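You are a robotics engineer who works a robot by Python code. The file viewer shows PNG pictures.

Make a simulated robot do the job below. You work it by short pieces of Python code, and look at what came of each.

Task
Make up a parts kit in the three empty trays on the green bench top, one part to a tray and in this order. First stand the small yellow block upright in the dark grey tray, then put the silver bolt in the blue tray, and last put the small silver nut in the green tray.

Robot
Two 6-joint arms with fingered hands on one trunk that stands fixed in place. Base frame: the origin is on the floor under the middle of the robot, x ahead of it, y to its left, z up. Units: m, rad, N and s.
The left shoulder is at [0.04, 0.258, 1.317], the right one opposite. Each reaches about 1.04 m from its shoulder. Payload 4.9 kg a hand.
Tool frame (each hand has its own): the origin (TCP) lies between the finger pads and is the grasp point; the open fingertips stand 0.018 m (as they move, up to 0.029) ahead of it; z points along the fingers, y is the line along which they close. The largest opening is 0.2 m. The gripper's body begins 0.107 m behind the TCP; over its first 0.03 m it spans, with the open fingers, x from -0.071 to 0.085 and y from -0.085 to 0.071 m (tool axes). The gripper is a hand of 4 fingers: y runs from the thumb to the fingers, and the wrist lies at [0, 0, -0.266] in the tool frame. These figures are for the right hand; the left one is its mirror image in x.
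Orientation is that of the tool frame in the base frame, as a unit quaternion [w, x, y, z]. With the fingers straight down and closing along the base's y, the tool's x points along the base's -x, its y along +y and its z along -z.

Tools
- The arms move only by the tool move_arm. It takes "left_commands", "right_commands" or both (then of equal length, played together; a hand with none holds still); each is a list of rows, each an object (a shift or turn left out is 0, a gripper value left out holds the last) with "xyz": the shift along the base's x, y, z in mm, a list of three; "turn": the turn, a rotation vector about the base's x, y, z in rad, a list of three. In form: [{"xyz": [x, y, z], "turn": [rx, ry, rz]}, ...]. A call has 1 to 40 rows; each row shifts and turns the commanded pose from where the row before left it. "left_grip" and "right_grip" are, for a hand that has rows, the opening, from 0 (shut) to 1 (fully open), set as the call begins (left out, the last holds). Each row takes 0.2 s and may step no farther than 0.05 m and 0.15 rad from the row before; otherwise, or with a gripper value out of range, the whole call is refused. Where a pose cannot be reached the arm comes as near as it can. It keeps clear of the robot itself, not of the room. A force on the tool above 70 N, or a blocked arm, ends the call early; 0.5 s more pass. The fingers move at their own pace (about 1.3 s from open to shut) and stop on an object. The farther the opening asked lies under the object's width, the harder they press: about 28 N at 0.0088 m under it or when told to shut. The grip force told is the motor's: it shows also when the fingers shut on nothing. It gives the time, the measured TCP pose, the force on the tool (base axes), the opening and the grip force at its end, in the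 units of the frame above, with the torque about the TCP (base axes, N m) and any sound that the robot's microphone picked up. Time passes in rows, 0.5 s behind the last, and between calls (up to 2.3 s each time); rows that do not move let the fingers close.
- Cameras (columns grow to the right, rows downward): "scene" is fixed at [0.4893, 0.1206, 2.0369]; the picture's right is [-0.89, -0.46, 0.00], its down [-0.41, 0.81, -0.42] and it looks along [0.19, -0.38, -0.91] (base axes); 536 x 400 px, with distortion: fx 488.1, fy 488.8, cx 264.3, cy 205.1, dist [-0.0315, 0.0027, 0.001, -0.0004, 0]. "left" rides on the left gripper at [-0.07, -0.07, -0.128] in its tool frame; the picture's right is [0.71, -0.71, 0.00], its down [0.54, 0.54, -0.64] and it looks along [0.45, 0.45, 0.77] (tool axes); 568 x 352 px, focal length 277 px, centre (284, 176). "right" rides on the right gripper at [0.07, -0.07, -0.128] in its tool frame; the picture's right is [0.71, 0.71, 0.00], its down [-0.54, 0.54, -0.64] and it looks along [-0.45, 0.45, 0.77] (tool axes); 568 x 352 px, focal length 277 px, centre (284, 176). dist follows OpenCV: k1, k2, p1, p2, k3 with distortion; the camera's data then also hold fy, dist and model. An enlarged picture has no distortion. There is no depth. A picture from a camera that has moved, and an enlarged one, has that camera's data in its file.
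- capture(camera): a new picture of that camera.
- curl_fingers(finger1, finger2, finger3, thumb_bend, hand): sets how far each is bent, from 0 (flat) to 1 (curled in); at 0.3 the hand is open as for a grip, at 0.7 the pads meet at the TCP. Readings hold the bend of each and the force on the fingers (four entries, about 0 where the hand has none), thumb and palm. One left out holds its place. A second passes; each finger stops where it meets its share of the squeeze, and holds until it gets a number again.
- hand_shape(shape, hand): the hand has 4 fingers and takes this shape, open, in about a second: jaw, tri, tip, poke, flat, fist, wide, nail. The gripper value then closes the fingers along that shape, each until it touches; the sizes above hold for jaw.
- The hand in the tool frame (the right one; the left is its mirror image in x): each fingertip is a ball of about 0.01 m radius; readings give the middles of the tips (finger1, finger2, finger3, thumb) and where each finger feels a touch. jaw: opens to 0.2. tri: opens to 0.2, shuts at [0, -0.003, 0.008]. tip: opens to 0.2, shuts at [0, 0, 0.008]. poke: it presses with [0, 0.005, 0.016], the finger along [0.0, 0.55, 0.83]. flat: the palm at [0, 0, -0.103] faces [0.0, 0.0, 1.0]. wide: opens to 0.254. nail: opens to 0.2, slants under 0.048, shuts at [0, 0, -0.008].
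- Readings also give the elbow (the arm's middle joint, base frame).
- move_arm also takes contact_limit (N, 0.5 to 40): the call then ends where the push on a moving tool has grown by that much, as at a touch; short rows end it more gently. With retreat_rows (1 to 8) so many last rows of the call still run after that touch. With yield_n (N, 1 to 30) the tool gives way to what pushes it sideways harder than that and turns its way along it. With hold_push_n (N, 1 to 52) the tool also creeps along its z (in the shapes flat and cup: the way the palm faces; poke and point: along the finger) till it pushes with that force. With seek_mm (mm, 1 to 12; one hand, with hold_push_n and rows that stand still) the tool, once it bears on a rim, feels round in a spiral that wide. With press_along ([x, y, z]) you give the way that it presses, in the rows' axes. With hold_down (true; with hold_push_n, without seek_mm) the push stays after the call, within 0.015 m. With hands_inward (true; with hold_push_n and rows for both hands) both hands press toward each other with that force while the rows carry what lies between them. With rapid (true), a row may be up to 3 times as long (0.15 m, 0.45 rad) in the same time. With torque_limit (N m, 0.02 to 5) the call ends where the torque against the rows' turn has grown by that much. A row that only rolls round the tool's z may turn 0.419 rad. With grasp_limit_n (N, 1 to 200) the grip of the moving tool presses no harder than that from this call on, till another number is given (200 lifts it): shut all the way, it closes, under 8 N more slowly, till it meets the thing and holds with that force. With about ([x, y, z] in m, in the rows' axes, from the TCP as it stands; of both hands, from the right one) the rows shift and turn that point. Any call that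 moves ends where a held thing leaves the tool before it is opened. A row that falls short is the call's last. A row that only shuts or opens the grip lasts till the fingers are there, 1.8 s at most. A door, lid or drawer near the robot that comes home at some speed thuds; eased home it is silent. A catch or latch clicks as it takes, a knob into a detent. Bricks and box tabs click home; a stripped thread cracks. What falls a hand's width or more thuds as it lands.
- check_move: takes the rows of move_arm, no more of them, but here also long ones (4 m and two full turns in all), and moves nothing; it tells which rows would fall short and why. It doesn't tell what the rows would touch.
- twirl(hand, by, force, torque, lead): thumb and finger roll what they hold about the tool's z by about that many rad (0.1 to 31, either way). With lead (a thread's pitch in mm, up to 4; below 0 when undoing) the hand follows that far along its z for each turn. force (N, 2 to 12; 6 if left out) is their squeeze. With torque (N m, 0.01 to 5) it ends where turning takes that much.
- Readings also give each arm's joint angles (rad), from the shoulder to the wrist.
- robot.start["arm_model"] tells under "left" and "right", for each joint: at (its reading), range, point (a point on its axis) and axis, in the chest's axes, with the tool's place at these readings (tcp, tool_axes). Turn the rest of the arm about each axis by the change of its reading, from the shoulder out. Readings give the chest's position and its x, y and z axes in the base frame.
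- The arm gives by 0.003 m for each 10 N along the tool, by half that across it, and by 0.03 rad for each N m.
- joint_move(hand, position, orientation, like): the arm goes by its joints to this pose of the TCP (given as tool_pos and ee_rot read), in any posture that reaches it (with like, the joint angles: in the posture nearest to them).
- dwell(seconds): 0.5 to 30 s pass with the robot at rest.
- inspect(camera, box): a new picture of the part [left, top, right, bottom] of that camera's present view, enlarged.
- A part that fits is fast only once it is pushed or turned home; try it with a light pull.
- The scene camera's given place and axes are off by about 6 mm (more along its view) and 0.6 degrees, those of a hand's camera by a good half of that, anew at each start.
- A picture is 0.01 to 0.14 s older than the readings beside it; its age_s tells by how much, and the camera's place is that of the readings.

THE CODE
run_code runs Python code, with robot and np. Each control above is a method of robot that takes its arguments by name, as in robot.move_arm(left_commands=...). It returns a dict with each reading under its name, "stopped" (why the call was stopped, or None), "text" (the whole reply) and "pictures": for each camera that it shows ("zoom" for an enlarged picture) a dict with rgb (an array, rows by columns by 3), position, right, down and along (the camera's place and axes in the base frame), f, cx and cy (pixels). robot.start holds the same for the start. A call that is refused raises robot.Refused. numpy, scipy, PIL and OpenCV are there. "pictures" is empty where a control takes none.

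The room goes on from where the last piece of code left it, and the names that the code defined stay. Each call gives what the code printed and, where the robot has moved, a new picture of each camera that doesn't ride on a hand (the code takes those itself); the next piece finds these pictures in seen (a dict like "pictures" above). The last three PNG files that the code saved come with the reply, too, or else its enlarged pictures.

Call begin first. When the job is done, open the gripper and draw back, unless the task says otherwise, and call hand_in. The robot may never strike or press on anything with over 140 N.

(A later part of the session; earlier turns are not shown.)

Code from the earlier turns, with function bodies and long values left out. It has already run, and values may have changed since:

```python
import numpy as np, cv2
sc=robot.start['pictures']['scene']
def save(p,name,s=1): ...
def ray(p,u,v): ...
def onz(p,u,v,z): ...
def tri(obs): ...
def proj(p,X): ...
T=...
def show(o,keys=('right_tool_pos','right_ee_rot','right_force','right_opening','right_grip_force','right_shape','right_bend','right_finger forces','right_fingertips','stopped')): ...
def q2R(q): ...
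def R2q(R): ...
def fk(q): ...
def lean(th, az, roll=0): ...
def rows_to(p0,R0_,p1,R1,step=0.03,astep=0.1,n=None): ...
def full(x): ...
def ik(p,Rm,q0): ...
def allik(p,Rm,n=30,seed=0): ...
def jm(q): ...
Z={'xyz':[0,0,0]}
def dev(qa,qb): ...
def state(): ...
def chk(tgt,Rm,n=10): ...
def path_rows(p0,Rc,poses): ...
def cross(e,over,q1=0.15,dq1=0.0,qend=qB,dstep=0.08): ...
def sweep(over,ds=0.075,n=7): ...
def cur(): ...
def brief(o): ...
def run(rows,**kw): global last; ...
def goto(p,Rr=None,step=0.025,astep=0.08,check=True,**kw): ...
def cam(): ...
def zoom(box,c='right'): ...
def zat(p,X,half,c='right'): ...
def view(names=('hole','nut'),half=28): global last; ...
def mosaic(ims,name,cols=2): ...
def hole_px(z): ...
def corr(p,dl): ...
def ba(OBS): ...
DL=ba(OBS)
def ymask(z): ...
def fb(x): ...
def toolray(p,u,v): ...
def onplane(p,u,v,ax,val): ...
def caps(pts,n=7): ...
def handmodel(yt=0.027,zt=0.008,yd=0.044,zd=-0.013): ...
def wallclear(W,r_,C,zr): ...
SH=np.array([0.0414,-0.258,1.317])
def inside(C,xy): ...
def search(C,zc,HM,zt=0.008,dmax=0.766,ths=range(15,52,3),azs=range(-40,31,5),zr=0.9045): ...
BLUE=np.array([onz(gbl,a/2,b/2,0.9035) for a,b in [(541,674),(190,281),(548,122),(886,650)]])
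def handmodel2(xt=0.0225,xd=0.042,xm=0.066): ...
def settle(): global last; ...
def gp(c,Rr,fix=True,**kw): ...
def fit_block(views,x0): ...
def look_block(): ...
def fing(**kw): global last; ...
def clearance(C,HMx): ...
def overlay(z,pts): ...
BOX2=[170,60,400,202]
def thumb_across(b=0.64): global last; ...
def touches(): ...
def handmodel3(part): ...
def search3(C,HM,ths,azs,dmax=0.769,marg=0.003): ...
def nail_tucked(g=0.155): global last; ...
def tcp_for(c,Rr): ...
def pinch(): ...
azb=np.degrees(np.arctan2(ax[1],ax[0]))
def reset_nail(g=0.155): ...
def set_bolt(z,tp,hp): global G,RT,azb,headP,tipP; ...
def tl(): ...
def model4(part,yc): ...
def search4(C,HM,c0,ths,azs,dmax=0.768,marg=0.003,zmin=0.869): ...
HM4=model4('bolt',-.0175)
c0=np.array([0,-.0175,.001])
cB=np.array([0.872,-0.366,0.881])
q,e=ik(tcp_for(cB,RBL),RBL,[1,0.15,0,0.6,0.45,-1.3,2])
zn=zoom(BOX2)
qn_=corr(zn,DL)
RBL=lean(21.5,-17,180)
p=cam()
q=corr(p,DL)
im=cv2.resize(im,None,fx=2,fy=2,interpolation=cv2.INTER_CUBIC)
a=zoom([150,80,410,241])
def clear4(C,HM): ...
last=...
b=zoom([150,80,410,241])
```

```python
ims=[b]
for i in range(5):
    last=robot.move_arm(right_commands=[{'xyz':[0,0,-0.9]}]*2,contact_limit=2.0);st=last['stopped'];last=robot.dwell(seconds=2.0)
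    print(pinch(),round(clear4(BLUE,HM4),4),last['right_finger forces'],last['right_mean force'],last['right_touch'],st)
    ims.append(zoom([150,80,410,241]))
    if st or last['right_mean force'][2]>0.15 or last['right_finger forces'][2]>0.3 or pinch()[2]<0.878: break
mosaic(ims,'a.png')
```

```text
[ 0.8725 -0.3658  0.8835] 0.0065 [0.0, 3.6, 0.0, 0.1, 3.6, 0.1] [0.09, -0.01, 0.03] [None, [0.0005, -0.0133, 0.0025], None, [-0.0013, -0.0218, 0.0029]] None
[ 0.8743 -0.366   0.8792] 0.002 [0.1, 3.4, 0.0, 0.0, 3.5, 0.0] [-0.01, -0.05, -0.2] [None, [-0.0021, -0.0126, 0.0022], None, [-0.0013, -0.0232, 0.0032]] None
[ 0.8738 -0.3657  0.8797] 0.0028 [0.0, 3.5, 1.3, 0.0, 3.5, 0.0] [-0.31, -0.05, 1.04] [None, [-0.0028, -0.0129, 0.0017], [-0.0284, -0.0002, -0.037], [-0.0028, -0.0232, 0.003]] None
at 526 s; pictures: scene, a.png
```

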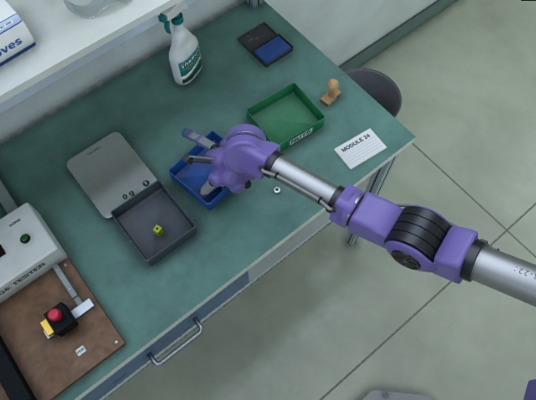

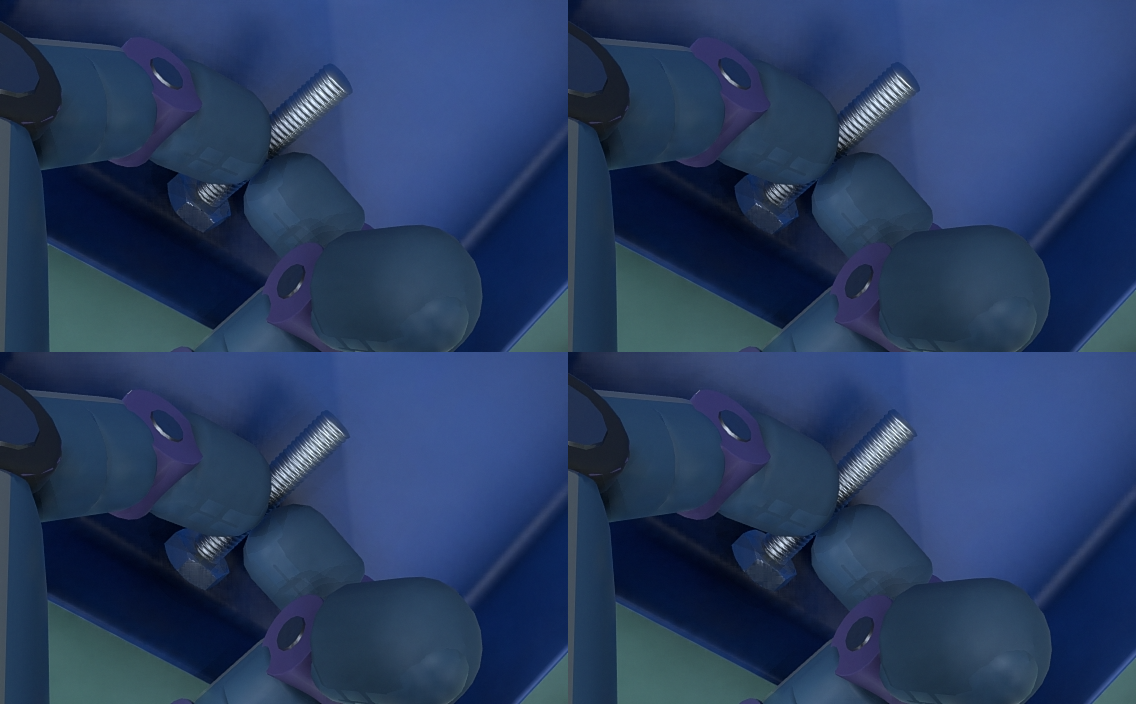

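```python
run([{'xyz':[0,0,0.8]}]*2);settle();print(pinch(),last['right_finger forces'])
o=robot.curl_fingers(finger2=0.73,hand='right');print(o['stopped'],[l for l in o['text'].split('\n')[-4:]])
last=robot.dwell(seconds=2);tl();print(last['text'].split('\n')[-3:])
a=zoom([150,80,410,241]);save(a,'a.png',2)
```

```text
pos [0.8688, -0.3819, 0.8811] z [ 0.346 -0.102 -0.933] y [-0.297 -0.955 -0.005] F [-0.3, 1.2, 0.1] open 0.1338 gf 3.5 q [1.084, 0.129, 0.0, 0.456, 0.391, -1.393, 2.166] stop None []
[ 0.8747 -0.365   0.88  ] [0.0, 3.0, 0.0, 0.0, 3.2, 0.0]
None ['right_joint angles: [1.084, 0.129, 0.0, 0.457, 0.391, -1.393, 2.166]', 'right_elbow: [0.3822, -0.3067, 1.1702]', 'chest position: [0.0014, 0.0001, 1.317]', 'chest axes: [[1.0, 0.0, 0.0], [0.0, 1.0, 0.0], [0.0, 0.0, 1.0]]']
[0.8692, -0.3816, 0.8809] f2 [-0.0001, 0.0031, 0.0023] th [0.0002, -0.0273, -0.0056] F 0.0 0.1 touch None mean [-0.13, -0.02, -0.02]
['right_elbow: [0.3822, -0.3067, 1.1702]', 'chest position: [0.0014, 0.0001, 1.317]', 'chest axes: [[1.0, 0.0, 0.0], [0.0, 1.0, 0.0], [0.0, 0.0, 1.0]]']
at 530 s; pictures: scene, a.png
```

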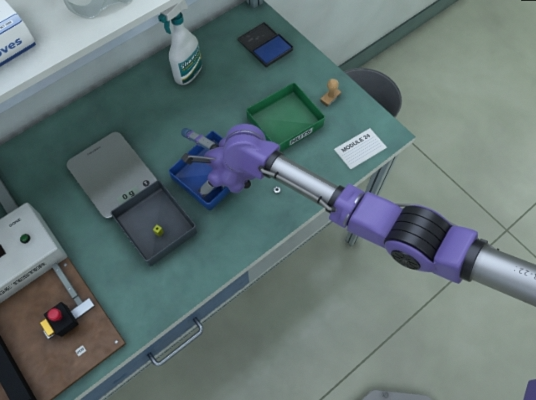

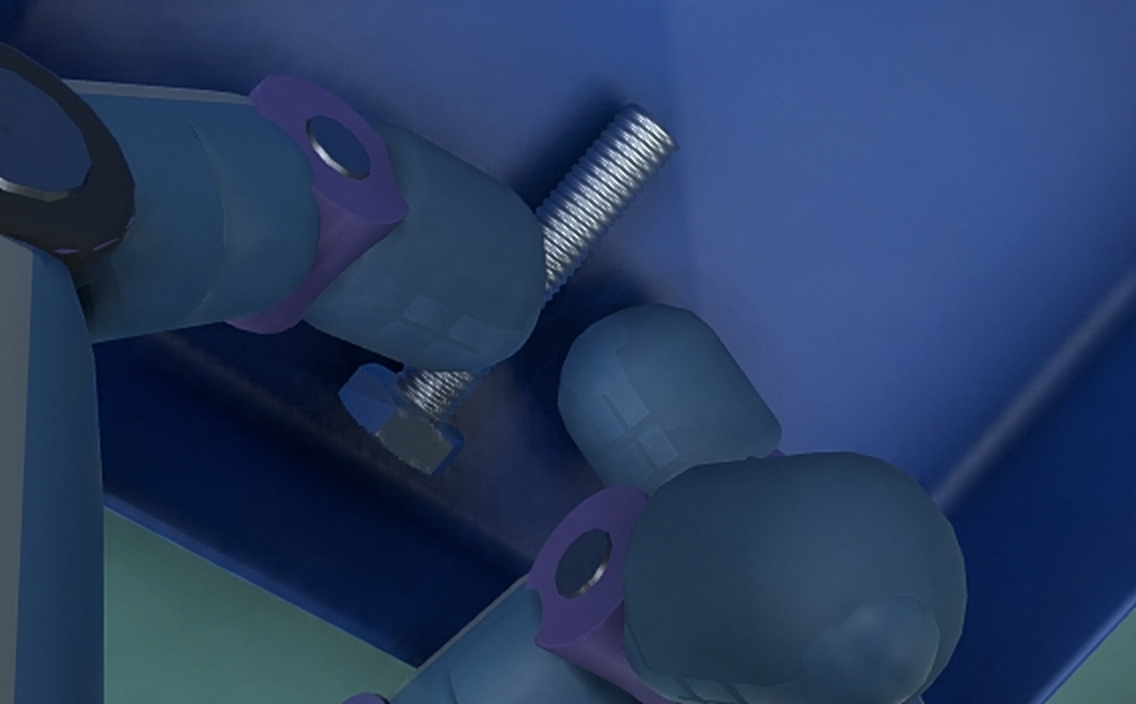

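```python
run([{'xyz':[0.3,0,3]}]*3+[{'xyz':[0,0,10]}]*6);settle()
save(cam(),'a.png',2)
Cn=np.array([onz(qn_,a/2,b/2,0.8672) for a,b in [(655,95),(711,122),(714,183),(657,216),(602,187),(597,128)]])
NUT=onz(qn_,657/2,158/2,0.8678);d_=Cn-Cn.mean(0);print(Cn.mean(0),np.linalg.norm(d_,axis=1),np.degrees(np.arctan2(d_[:,1],d_[:,0]))%60)
gp((0.74,-0.41,0.99),lean(16,-17,180),fix=False)
gp((0.72,-0.42,0.99),lean(15,-22,90),fix=False,astep=0.12)
gp((0.70,-0.43,0.99),lean(14,-26,0),fix=False,astep=0.12)
robot.curl_fingers(finger2=0.62,hand='right');robot.dwell(seconds=1.0)
nail_tucked()
last=robot.dwell(seconds=2);tl()
```

```text
pos [0.8687, -0.3828, 0.9517] z [ 0.35  -0.101 -0.931] y [-0.296 -0.955 -0.008] F [-0.2, -0.4, 0.1] open 0.1334 gf 0.0 q [1.077, 0.138, 0.0, 0.644, 0.485, -1.621, 2.248] stop None []
[ 0.7254 -0.4164  0.8672] [0.009  0.0092 0.0097 0.0094 0.0091 0.0096] [32.0508 32.1127 33.2608 32.0857 30.0452 32.7373]
pos [0.7354, -0.4257, 0.9887] z [ 0.261 -0.087 -0.961] y [-0.293 -0.956  0.007] F [0.1, -0.6, 0.9] open 0.1334 gf 0.1 q [0.74, 0.295, 0.0, 1.34, 1.007, -2.283, 2.595] stop None []
pinch [ 0.7408 -0.4091  0.9876]
pos [0.7349, -0.4267, 0.9963] z [ 0.24  -0.096 -0.966] y [ 0.897 -0.359  0.258] F [0.2, 0.4, 1.0] open 0.1334 gf 0.0 q [0.768, 0.286, 0.0, 1.316, 1.021, -2.332, 1.127] stop None []
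pinch [ 0.7194 -0.4205  0.9908]
pos [0.7083, -0.4134, 0.9899] z [ 0.214 -0.108 -0.971] y [ 0.433  0.902 -0.005] F [-0.9, 0.6, 0.1] open 0.1334 gf 0.1 q [0.703, 0.278, 0.0, 1.421, 1.096, -2.456, -0.265] stop None []
pinch [ 0.7009 -0.4293  0.989 ]
pos [0.7082, -0.4131, 0.9897] z [ 0.214 -0.106 -0.971] y [ 0.436  0.9   -0.002] F [-0.3, 0.1, 0.1] open 0.1334 gf 0.0 q [0.703, 0.278, 0.0, 1.422, 1.094, -2.452, -0.264] stop None []
pos [0.7082, -0.4131, 0.9897] z [ 0.214 -0.106 -0.971] y [ 0.436  0.9   -0.002] F [-0.5, 0.0, 0.5] open 0.0306 gf 0.1 q [0.703, 0.278, 0.0, 1.422, 1.094, -2.452, -0.264] stop None []
  right_opening 0.0306
  right_bend [0.0, 0.7, 0.0, 0.59]
  right_fingertips [[0.1436, -0.0002, -0.011], [0.0002, 0.0245, -0.0082], [-0.1462, 0.0003, -0.0137], [0.0001, -0.0252, -0.0079]]
  right_bend [0.0, 0.7, 1.0, 0.57]
  right_fingertips [[0.1441, 0.0009, -0.0115], [0.0002, 0.0245, -0.0082], [0.0253, -0.0001, -0.0571], [0.0001, -0.0252, -0.0079]]
  right_finger forces [0.1, 0.1, 0.0, 0.0, 0.1, 0.0]
[0.7082, -0.4131, 0.9897] f2 [0.0002, 0.0245, -0.0082] th [0.0001, -0.0252, -0.0079] F 0.0 0.0 touch None mean [0.2, 0.01, -0.01]
at 563 s; pictures: scene, a.png
```

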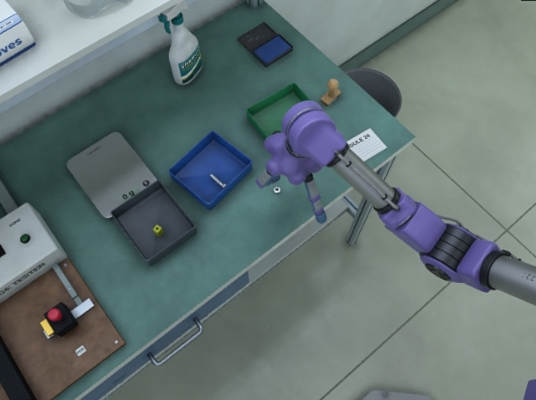

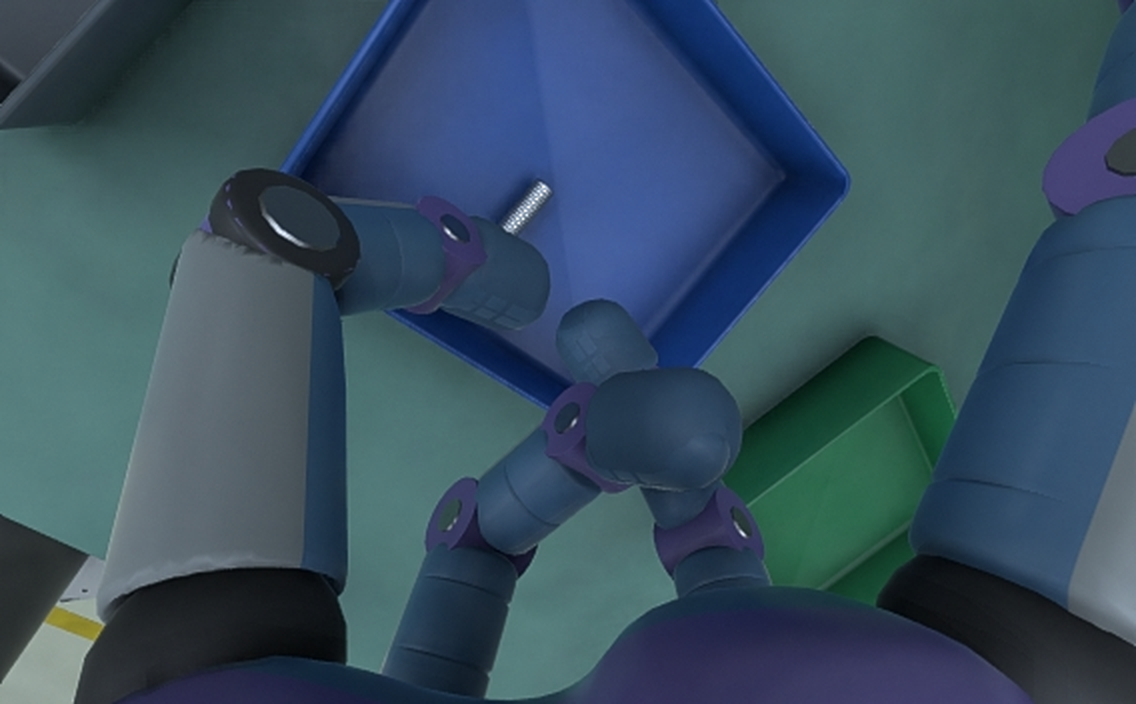

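```python
OFF=np.array([0,-0.008,0.0]);RN=lean(0,-28,0);NUT=np.array([0.7255,-0.4165,0.8678])
gp((NUT[0],NUT[1],0.915),RN,fix=False);settle();a=overlay(zoom([170,40,400,182]),[NUT]+list(Cn))
gp((NUT[0],NUT[1],0.884),RN,step=0.006);z=zoom(BOX2);b=overlay(z,[NUT]+list(Cn))
save(a,'a.png',2);save(b,'b.png',2)
```

```text
pos [0.7283, -0.4083, 0.9148] z [ 0.003 -0.003 -1.   ] y [ 0.473  0.881 -0.001] F [0.7, -0.1, 0.3] open 0.1315 gf 0.0 q [0.878, 0.239, 0.0, 0.941, 1.0, -2.307, -0.379] stop None []
pinch [ 0.7245 -0.4153  0.9148]
pos [0.7305, -0.4095, 0.8864] z [-0.001  0.004 -1.   ] y [0.464 0.886 0.003] F [0.5, -0.3, 0.5] open 0.1318 gf 0.0 q [0.873, 0.236, 0.0, 0.876, 0.934, -2.197, -0.464] stop None []
pos [0.7297, -0.4101, 0.8828] z [-0.004 -0.007 -1.   ] y [ 0.471  0.882 -0.008] F [0.3, 0.9, -0.5] open 0.1321 gf 0.0 q [0.869, 0.232, 0.0, 0.876, 0.916, -2.194, -0.457] stop None []
pos [0.7282, -0.4096, 0.885] z [ 0.001  0.004 -1.   ] y [0.473 0.881 0.004] F [0.1, -0.3, 0.3] open 0.1318 gf 0.1 q [0.864, 0.236, 0.0, 0.887, 0.935, -2.201, -0.454] stop None []
pinch [ 0.7245 -0.4164  0.8849]
at 570 s; pictures: scene, a.png, b.png
```

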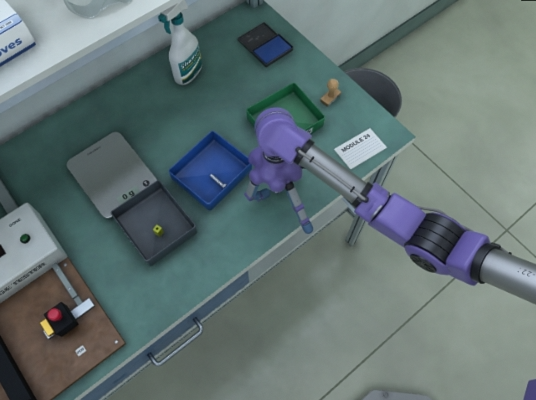

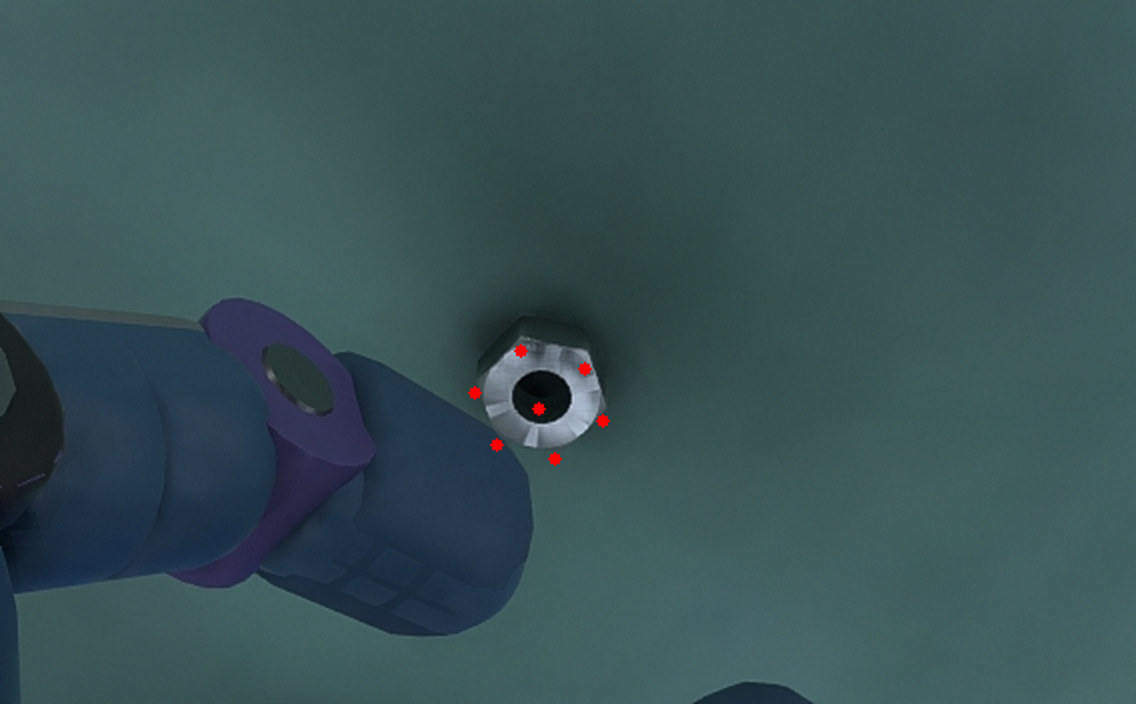

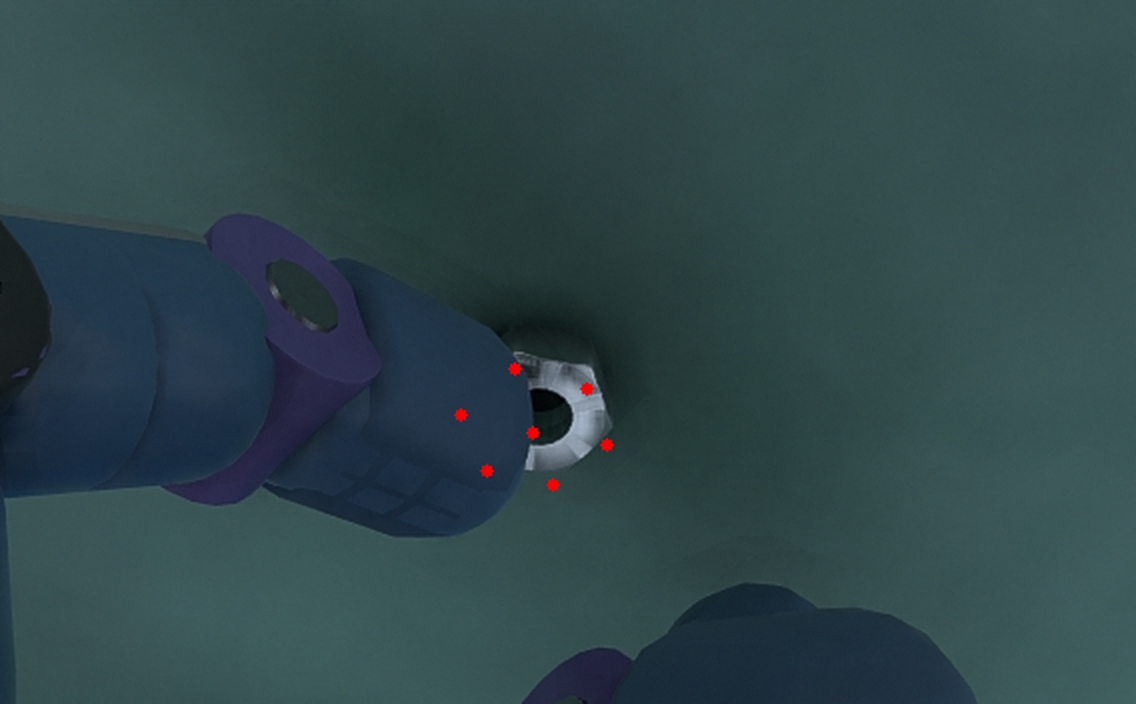

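```python
N2_=onz(corr(z,DL),540/2,417/2,0.8678);print(N2_,tri([(corr(z,DL),270,208.5),(qn_,657/2,158/2)]))
NUT=(NUT+N2_)/2;print(NUT)
gp((NUT[0],NUT[1],0.876),RN,step=0.003,contact_limit=3)
run([{'xyz':[0,0,-1]}]*int(round((cur()[0][2]-0.8662)*1000)),contact_limit=2.5);settle();print(pinch());tl()
z=zoom(BOX2);save(overlay(z,[NUT,pinch()]),'a.png',2)
```

```text
[ 0.7229 -0.4164  0.8678] (array([ 0.7245, -0.4166,  0.8657]), [0.0005668924877685106, 0.000566892487768602])
[ 0.7242 -0.4165  0.8678]
pos [0.7273, -0.4086, 0.8748] z [ 0.002 -0.    -1.   ] y [0.466 0.885 0.   ] F [0.5, 0.3, 0.4] open 0.1318 gf 0.0 q [0.855, 0.234, 0.0, 0.878, 0.911, -2.169, -0.48] stop None []
pos [0.7285, -0.4104, 0.8752] z [ 0.  0. -1.] y [0.466 0.885 0.   ] F [-0.6, -0.3, -0.1] open 0.1318 gf 0.1 q [0.86, 0.236, 0.0, 0.871, 0.911, -2.168, -0.482] stop None []
pos [0.7291, -0.4118, 0.8766] z [ 0.002 -0.    -1.   ] y [0.477 0.879 0.   ] F [-0.2, 0.6, 0.0] open 0.1318 gf 0.1 q [0.857, 0.236, 0.0, 0.88, 0.916, -2.175, -0.466] stop None []
pinch [ 0.7253 -0.4188  0.8764]
pos [0.7271, -0.409, 0.867] z [ 0.  0. -1.] y [0.477 0.879 0.   ] F [0.6, 0.0, 0.7] open 0.1318 gf 0.0 q [0.853, 0.232, 0.0, 0.86, 0.894, -2.142, -0.487] stop None []
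[ 0.7234 -0.4159  0.8671]
[0.7272, -0.4089, 0.8671] f2 [0.0002, 0.0245, -0.0082] th [0.0001, -0.0252, -0.0079] F 0.1 0.0 touch None mean [-0.31, 0.26, 0.25]
at 577 s; pictures: scene, a.png
```

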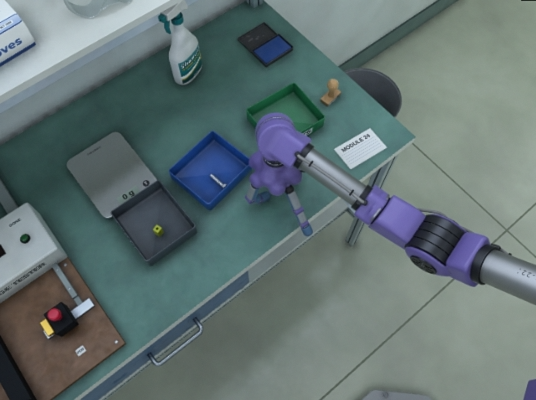

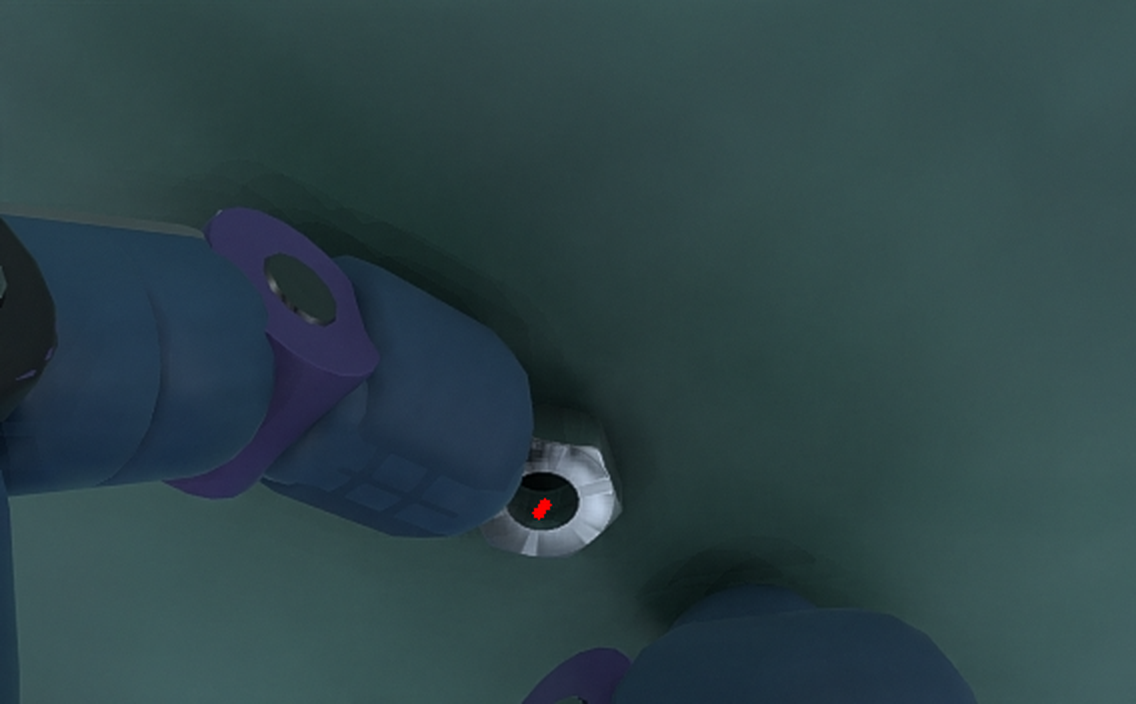

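```python
run([{'xyz':[0,0,-0.8]},Z],grasp_limit_n=16);settle();tl()
robot.curl_fingers(finger2=0.83,hand='right');last=robot.dwell(seconds=3);tl()
pre=zoom(BOX2);save(pre,'a.png',2)
```

```text
pos [0.7285, -0.4098, 0.8662] z [ 0.  0. -1.] y [0.477 0.879 0.   ] F [-0.1, -0.7, -0.2] open 0.1318 gf 0.2 q [0.853, 0.232, 0.0, 0.859, 0.892, -2.136, -0.49] stop None []
[0.7286, -0.4097, 0.8663] f2 [0.0002, 0.0245, -0.0082] th [0.0001, -0.0252, -0.0079] F 0.0 0.0 touch None mean [-0.58, -0.23, 0.46]
[0.7275, -0.4093, 0.8674] f2 [-0.0002, 0.0019, -0.0044] th [0.0008, -0.0271, -0.007] F 3.2 3.5 touch [None, [0.0003, -0.005, -0.0015], None, [-0.0001, -0.0213, 0.0]] mean [0.2, 0.3, 2.28]
at 582 s; pictures: scene, a.png
```

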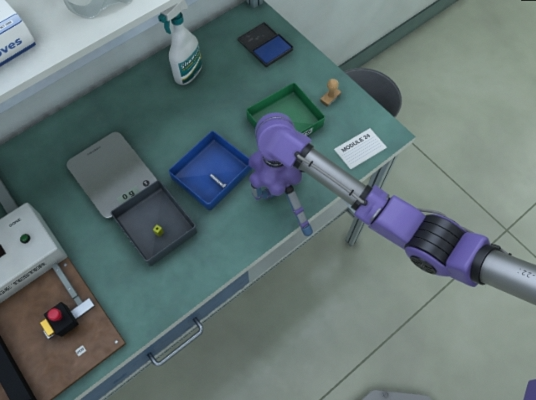

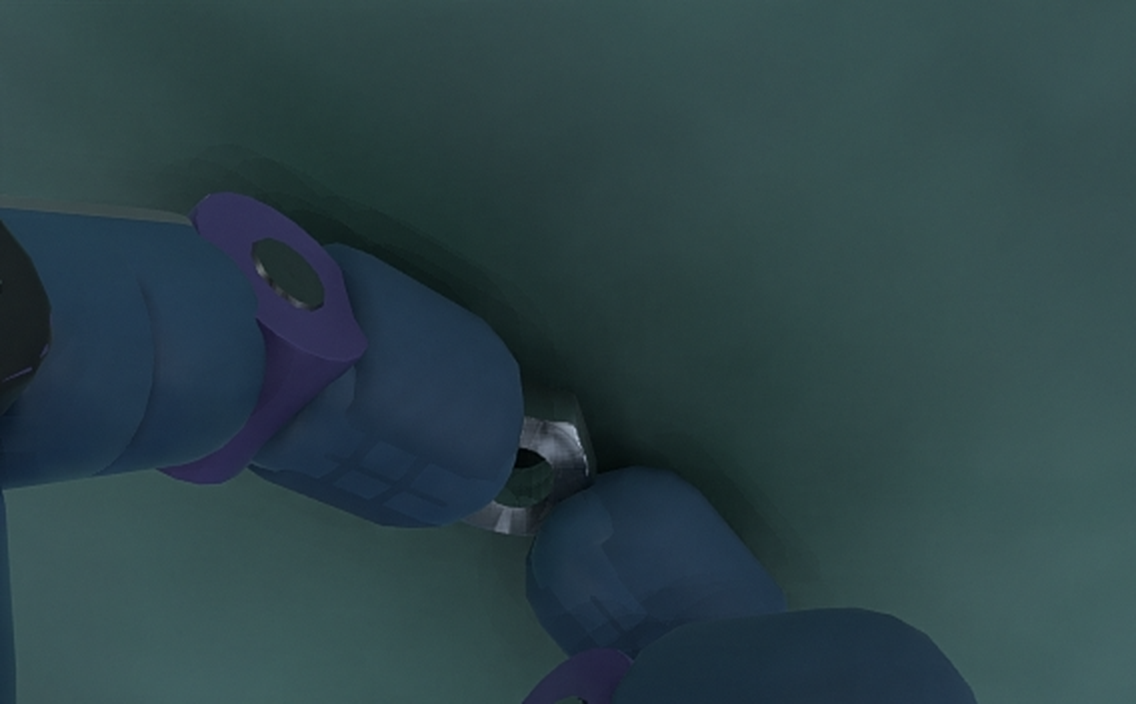

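```python
robot.curl_fingers(finger2=0.87,hand='right');last=robot.dwell(seconds=2.5);tl()
pre=zoom(BOX2);save(pre,'a.png',2)
```

```text
[0.7276, -0.4093, 0.8678] f2 [0.0, -0.0002, -0.0056] th [-0.0002, -0.028, -0.007] F 5.3 4.8 touch [None, [-0.0004, -0.0065, 0.0011], None, [-0.0009, -0.0215, 0.0011]] mean [0.27, 0.19, 3.73]
at 586 s; pictures: scene, a.png
```

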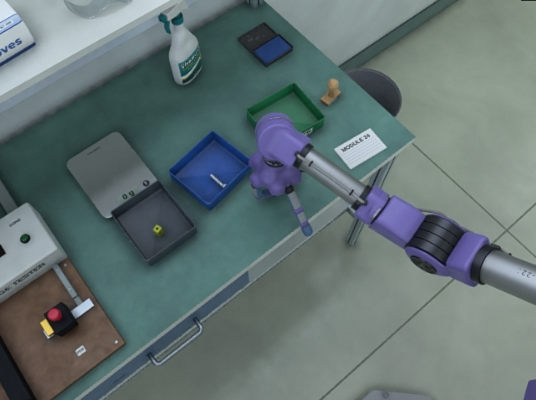

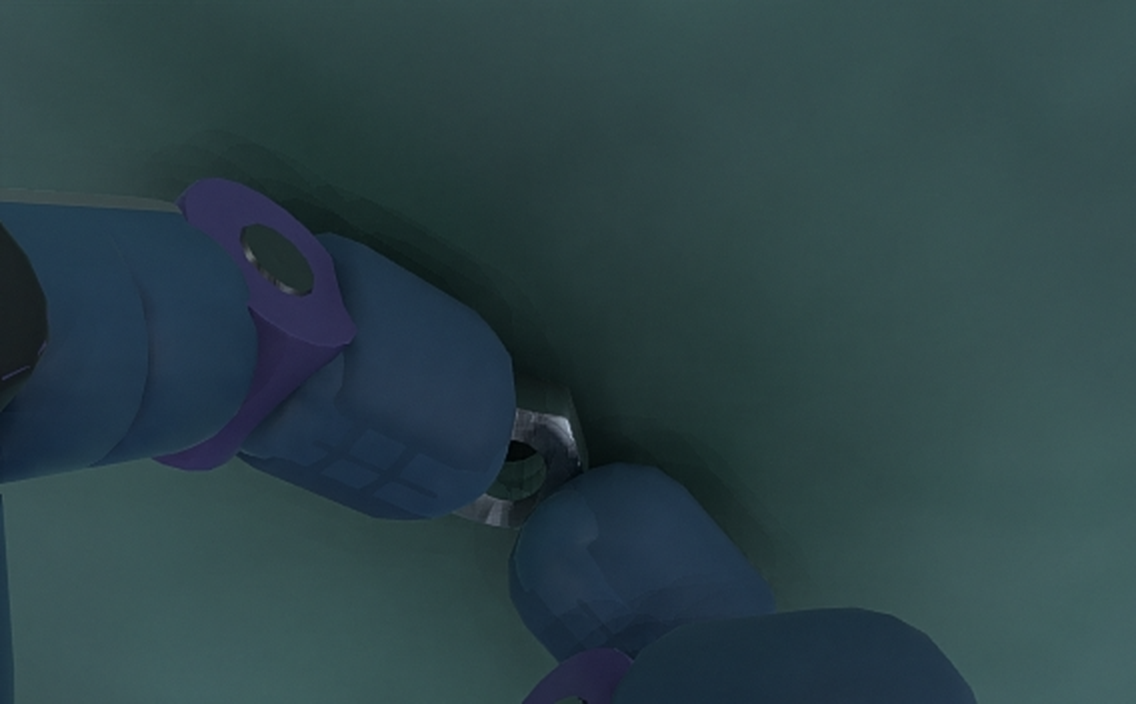

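```python
ims=[pre]
for i in range(5):
    last=robot.move_arm(right_commands=[{'xyz':[0,0,1.1]}]*2);st=last['stopped'];last=robot.dwell(seconds=1.0);tl()
    ims.append(zoom(BOX2))
    if st or last['right_finger forces'][1]<0.6: print(st);break
mosaic(ims,'b.png')
```

```text
[0.7286, -0.4099, 0.8681] f2 [0.0, -0.0002, -0.0056] th [0.0004, -0.0275, -0.0071] F 3.0 3.3 touch [None, [-0.0013, -0.0058, 0.003], None, [-0.0014, -0.0222, 0.0022]] mean [0.03, 0.09, 1.11]
[0.7267, -0.4099, 0.8699] f2 [0.0, -0.0002, -0.0056] th [0.0004, -0.0275, -0.0071] F 2.8 2.8 touch [None, [-0.0014, -0.0049, 0.0032], None, [-0.0019, -0.0214, 0.0024]] mean [0.09, -0.4, 0.08]
[0.727, -0.4101, 0.8719] f2 [0.0, -0.0002, -0.0056] th [-0.0011, -0.0272, -0.0066] F 2.5 2.6 touch [None, [-0.0008, -0.0052, 0.0028], None, [-0.0013, -0.0211, 0.0018]] mean [-0.05, -0.08, -0.1]
[0.7284, -0.4094, 0.8731] f2 [0.0, -0.0002, -0.0056] th [0.0003, -0.0268, -0.0076] F 2.4 2.5 touch [None, [-0.0007, -0.0049, 0.0036], None, [-0.0014, -0.0213, 0.0025]] mean [-0.01, -0.19, -0.08]
[0.7286, -0.4094, 0.8755] f2 [0.0, -0.0002, -0.0056] th [0.0004, -0.0255, -0.0077] F 2.1 2.0 touch [None, [-0.0009, -0.0058, 0.003], None, [-0.0006, -0.022, 0.0015]] mean [0.11, 0.09, -0.12]
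at 594 s; pictures: scene, b.png
```

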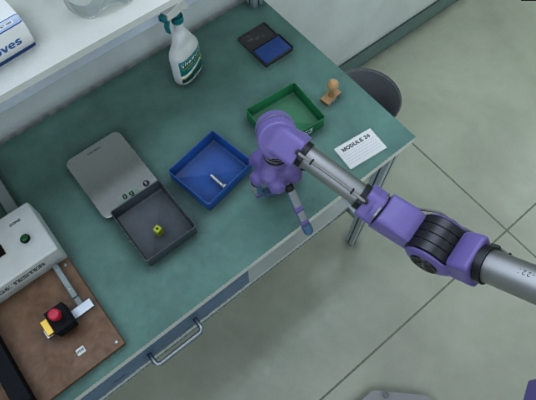

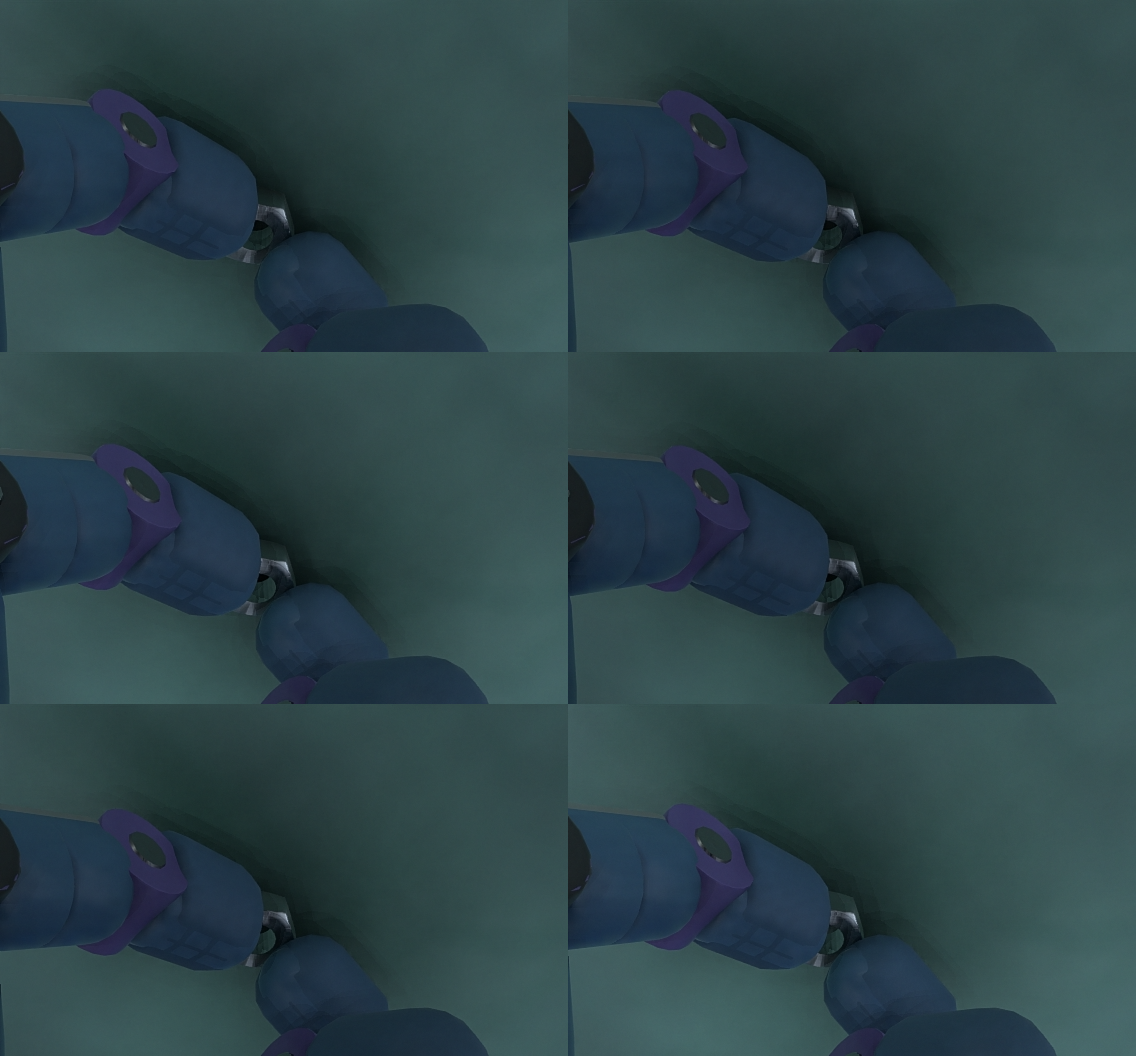

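```python
ims=[]
for i in range(4):
    last=robot.dwell(seconds=4);tl();print(last['right_bend']);ims.append(zoom([220,110,340,184]))
mosaic(ims,'b.png')
```

```text
[0.7286, -0.4093, 0.8755] f2 [-0.0007, -0.0003, -0.005] th [-0.0003, -0.027, -0.0071] F 2.7 2.7 touch [None, [-0.0014, -0.005, 0.0033], None, [-0.0013, -0.0213, 0.002]] mean [-0.15, 0.03, -0.18]
[0.0, 0.76, 1.0, 0.57]
[0.7286, -0.4093, 0.8755] f2 [-0.0007, -0.0003, -0.005] th [0.0003, -0.0255, -0.0076] F 2.3 2.4 touch [None, [-0.0005, -0.0053, 0.0042], None, [0.0, -0.0212, 0.002]] mean [0.02, 0.02, -0.17]
[0.0, 0.76, 1.0, 0.57]
[0.7286, -0.4093, 0.8755] f2 [-0.0007, -0.0003, -0.005] th [0.0002, -0.0271, -0.0072] F 2.5 2.7 touch [None, [-0.0018, -0.005, 0.004], None, [-0.0009, -0.0208, 0.0023]] mean [-0.03, 0.05, -0.17]
[0.0, 0.76, 1.0, 0.57]
[0.7286, -0.4093, 0.8755] f2 [-0.0007, -0.0003, -0.005] th [0.0002, -0.0271, -0.0072] F 2.6 2.5 touch [None, [-0.0004, -0.0051, 0.0037], None, [-0.0012, -0.0206, 0.0015]] mean [-0.06, -0.01, -0.18]
[0.0, 0.76, 1.0, 0.57]
at 610 s; pictures: scene, b.png
```

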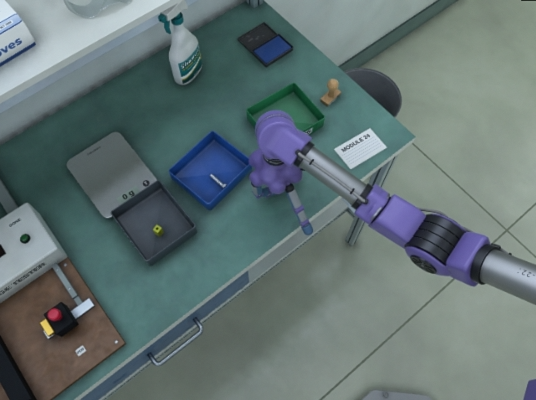

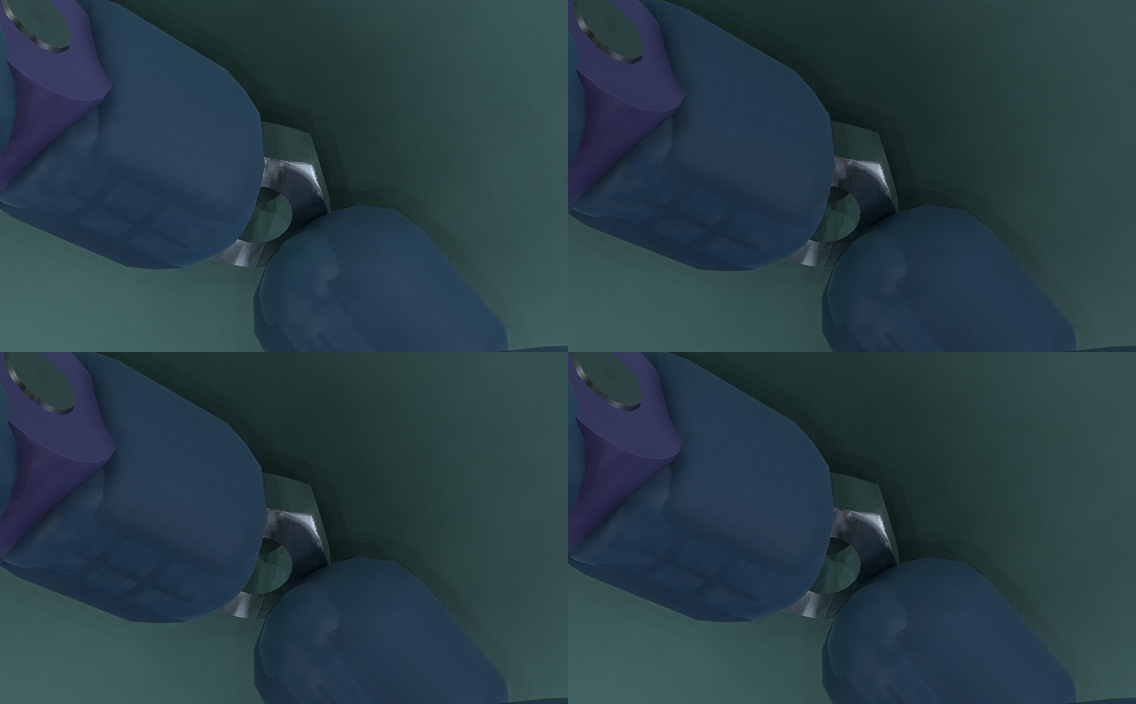

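```python
GREEN=np.array([onz(sc,a/2.5,b/2.5,0.9035) for a,b in T['green']])+[-0.004,0.004,0];print(GREEN)
def model5():
    M=caps([((0,-.027,-.007),.011),((0,-.052,-.014),.0125),((0,-.075,-.047),.013),((0,-.057,-.108),.013)])
    M+=caps([((0,0,-.005),.011),((0,.024,-.02),.0125),((0,.054,-.049),.013),((0,.057,-.108),.013)])
    M+=caps([((0,.012,.006),.011),((0,.034,-.014),.0125),((0,.06,-.048),.013)])
    M+=caps([((-.057,0,-.108),.015),((-.041,0,-.054),.0155),((-.002,0,-.047),.0155),((.026,0,-.057),.012)])
    M+=[np.r_[.06*np.cos(a),.06*np.sin(a),-.13,.027] for a in np.linspace(0,6.28,12)]
    M+=[np.r_[0,-.013,.004,.010]]
    return np.array(M)
HM5=model5();c0=np.array([0,-.013,.004])
search4(GREEN,HM5,c0,range(9,36,3),range(-40,-9,5),marg=0.0015,zmin=0.868)
```

```text
[[ 0.9027 -0.5836  0.9035]
 [ 0.8267 -0.7303  0.9035]
 [ 0.7017 -0.6667  0.9035]
 [ 0.7756 -0.5155  0.9035]]
0.889 0.0034 9 -25 0.755 -0.604 [0.122 0.08  0.02  0.088]
0.8725 0.0017 12 -30 0.763 -0.609 [0.113 0.079 0.029 0.089]
0.874 0.0019 15 -25 0.763 -0.599 [0.117 0.088 0.025 0.08 ]
0.8755 0.0019 18 -25 0.767 -0.594 [0.116 0.094 0.026 0.073]
0.877 0.0019 21 -25 0.771 -0.589 [0.115 0.101 0.028 0.067]
0.874 0.0022 24 -25 0.811 -0.624 [0.063 0.087 0.079 0.079]
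0.8695 0.0018 27 -25 0.819 -0.629 [0.054 0.087 0.089 0.08 ]
0.871 0.0017 30 -10 0.819 -0.624 [0.056 0.091 0.086 0.075]
0.8755 0.002 33 -10 0.819 -0.629 [0.054 0.087 0.089 0.08 ]
at 610 s; pictures: none, as the robot has not moved
```

```python
OFF=c0.copy()
RGR=lean(27.5,-23,180);cG=np.array([0.819,-0.627,0.871])
q,e=ik(tcp_for(cG,RGR),RGR,[1,0.45,0,0.6,0.65,-1.3,2]);print(q.round(2),e,np.linalg.norm(tcp_for(cG,RGR)-0.266*RGR[:,2]-SH))
print(wallclear((HM5[:,:3]-c0)@RGR.T+cG,HM5[:,3],GREEN,0.9035).min())
run([{'xyz':[0,0,2]}]*2+[{'xyz':[-0.8,-0.8,3.4]}]*14+[{'xyz':[0,0,1.5]}]);settle();tl()
assert last['right_finger forces'][1]>1.5
tot=np.radians(-23+180-360+28)
n=40;w=np.minimum(1,np.minimum(np.arange(1,n+1),np.arange(n,0,-1))/3);w=w/w.sum()
rows=[{'xyz':[float(-10*k),float(-40*k),float(3*k)],'turn':[0,0,float(tot*k)]} for k in w]
t=robot.check_move(right_commands=rows)['text'];print(t)
assert 'every row' in t
run(rows);settle();tl()
assert last['right_finger forces'][1]>1.5
gp((cG[0],cG[1],0.935),RGR,step=0.007,astep=0.03,fix=False);settle();tl()
def rimview(C):
    p=cam();q=corr(p,DL);im=cv2.resize(p['rgb'],None,fx=2,fy=2,interpolation=cv2.INTER_CUBIC)
    for a,b in zip(C,np.roll(C,-1,0)):
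        for t in np.linspace(0,1,9):
            X=a+(b-a)*t
            if (X-q['position'])@q['along']>0.02: cv2.circle(im,tuple(int(v*2+0.5) for v in proj(q,X)),2,(255,0,0),-1)
    return im,q
im,qg=rimview(GREEN);save(im,'a.png')
```

```text
[ 1.    0.46  0.    0.46  0.58 -1.22  1.89] 6.099802094999582e-09 0.7653003197221375
0.002122627801117491
pos [0.7166, -0.4207, 0.9306] z [ 0.002 -0.    -1.   ] y [0.477 0.879 0.   ] F [-0.2, 0.1, 0.8] open 0.1322 gf 2.3 q [0.855, 0.269, 0.0, 1.014, 1.096, -2.403, -0.311] stop None []
[0.7166, -0.4207, 0.9307] f2 [-0.0007, -0.0003, -0.005] th [0.0007, -0.0264, -0.0069] F 2.8 2.8 touch [None, [-0.0014, -0.0051, 0.0046], None, [-0.0013, -0.0208, 0.0019]] mean [-0.14, 0.2, -0.34]
every row is in reach
right fingertips at the last pose, as now bent (base frame): [[0.838, -0.52, 0.946], [0.705, -0.463, 0.939], [0.729, -0.473, 0.991], [0.716, -0.438, 0.941]]
pos [0.7053, -0.4624, 0.9329] z [ 0. -0. -1.] y [-0.398 -0.918  0.   ] F [0.1, 0.0, -0.4] open 0.1322 gf 3.1 q [0.843, 0.342, 0.0, 1.016, 1.148, -2.403, 2.704] stop None []
[0.7053, -0.4625, 0.933] f2 [0.0, -0.0001, -0.0061] th [0.0, -0.0281, -0.0079] F 3.3 3.4 touch [None, [-0.0009, -0.006, 0.0034], None, [-0.0016, -0.022, 0.0021]] mean [0.12, -0.26, -0.11]
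pos [0.8132, -0.6399, 0.9387] z [ 0.423 -0.18  -0.888] y [-0.395 -0.919 -0.001] F [-0.1, 0.0, -0.9] open 0.1322 gf 2.9 q [0.997, 0.485, 0.0, 0.627, 0.654, -1.415, 1.991] stop None []
pinch [ 0.82   -0.6287  0.9352]
[0.8132, -0.6397, 0.9385] f2 [0.0, -0.0001, -0.0061] th [0.001, -0.0267, -0.0075] F 3.3 3.5 touch [None, [-0.002, -0.0054, 0.0044], None, [-0.0005, -0.0218, 0.0028]] mean [-0.09, 0.33, 0.34]
at 631 s; pictures: scene, a.png
```

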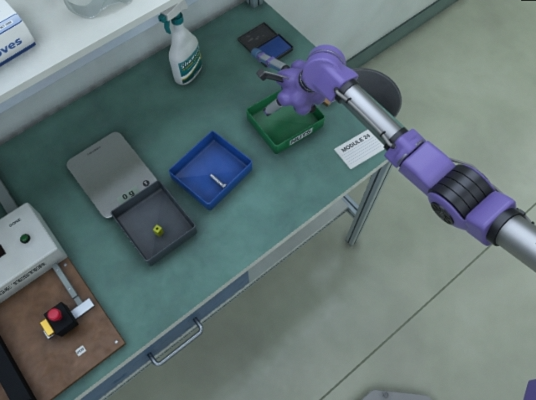

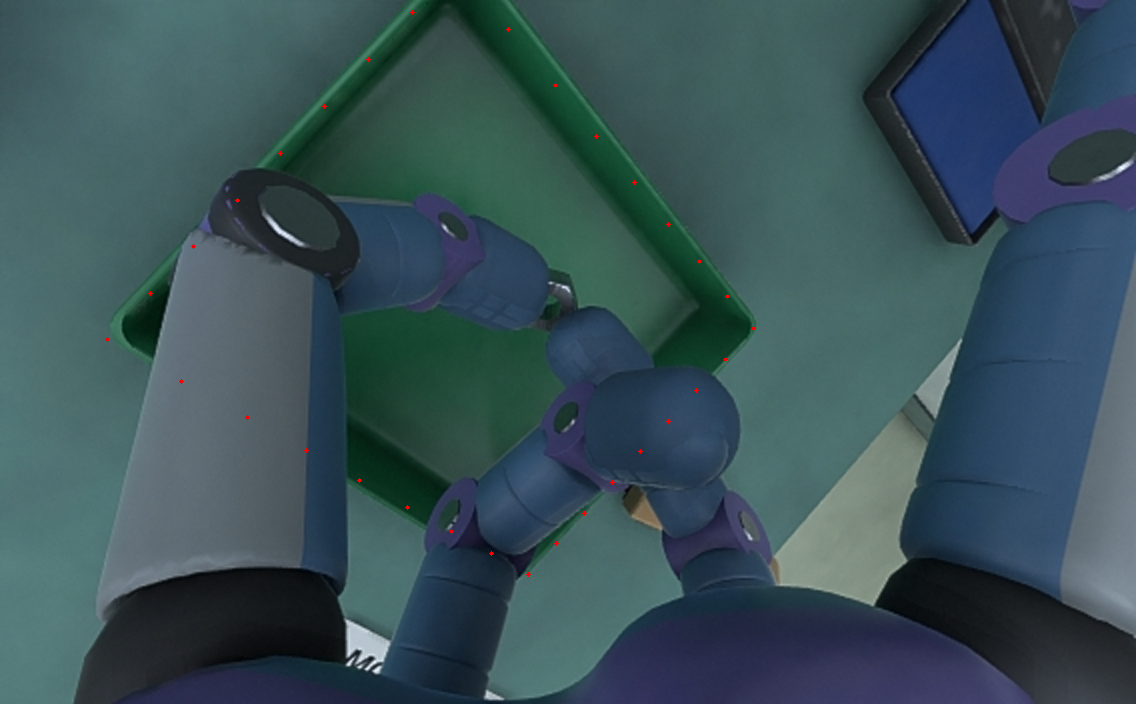

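```python
gp((cG[0],cG[1],0.884),RGR,step=0.004,fix=False,contact_limit=2.5);settle();print(pinch());tl()
ims=[zoom([190,90,400,220])]
for i in range(9):
    last=robot.move_arm(right_commands=[{'xyz':[0,0,-1.0]}]*2,contact_limit=2.0);st=last['stopped'];last=robot.dwell(seconds=1.5)
    print(pinch(),round(clear4(GREEN,HM5),4),last['right_finger forces'],last['right_mean force'],last.get('right_touch'),st)
    if st or last['right_mean force'][2]>0.6 or last['right_finger forces'][2]>0.3 or last['right_finger forces'][1]<1 or pinch()[2]<0.8725: break
ims.append(zoom([190,90,400,220]));mosaic(ims,'a.png')
```

```text
pos [0.8132, -0.639, 0.889] z [ 0.425 -0.176 -0.888] y [-0.385 -0.923 -0.001] F [-0.1, -0.2, -0.2] open 0.1323 gf 3.6 q [0.998, 0.468, 0.0, 0.501, 0.602, -1.262, 1.908] stop None []
pinch [ 0.8199 -0.6277  0.8855]
[ 0.8199 -0.6276  0.8854]
[0.8132, -0.6389, 0.8889] f2 [0.0, -0.0001, -0.0061] th [0.0005, -0.027, -0.0075] F 2.8 2.8 touch [None, [-0.0013, -0.006, 0.0033], None, [-0.0013, -0.0226, 0.0025]] mean [-0.23, 0.08, -0.03]
[ 0.818  -0.6269  0.8829] 0.0095 [0.0, 3.6, 0.0, 0.0, 3.6, 0.0] [-0.05, -0.08, 0.13] [None, [-0.0006, -0.0058, 0.0026], None, [-0.0012, -0.0218, 0.0029]] None
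[ 0.8192 -0.6273  0.8808] 0.0092 [0.1, 2.8, 0.0, 0.0, 2.9, 0.0] [0.18, 0.15, 0.05] [None, [-0.0012, -0.0061, 0.0036], None, [-0.0005, -0.0215, 0.0029]] None
[ 0.8193 -0.6278  0.8789] 0.0083 [0.1, 3.7, 0.1, 0.0, 3.6, 0.0] [-0.07, -0.07, 0.19] [None, [-0.0009, -0.0061, 0.0035], None, [-0.0007, -0.0227, 0.0027]] None
[ 0.8183 -0.6277  0.8771] 0.0064 [0.0, 2.8, 0.0, 0.1, 2.8, 0.0] [-0.04, 0.21, 0.01] [None, [-0.0007, -0.0057, 0.0024], None, [-0.0007, -0.0222, 0.0028]] None
[ 0.8183 -0.6274  0.876 ] 0.0057 [0.0, 3.4, 0.0, 0.0, 3.3, 0.0] [0.13, 0.03, 0.01] [None, [-0.0005, -0.0058, 0.0033], None, [-0.0012, -0.0212, 0.0033]] None
[ 0.8188 -0.6258  0.8748] 0.0047 [0.0, 2.9, 0.1, 0.0, 2.9, 0.0] [0.19, -0.31, -0.07] [None, [-0.0007, -0.0057, 0.0028], None, [-0.0002, -0.0214, 0.0036]] None
[ 0.8172 -0.6261  0.8733] 0.0027 [0.0, 2.9, 0.1, 0.0, 3.0, 0.0] [0.02, 0.08, -0.16] [None, [-0.0007, -0.0065, 0.0035], None, [-0.003, -0.0228, 0.0017]] stopped in row 2 (right hand): the force on the tool changed by as much as was asked; the commanded pose now lies on the row's line, as far along as the tool got
at 651 s; pictures: scene, a.png
```

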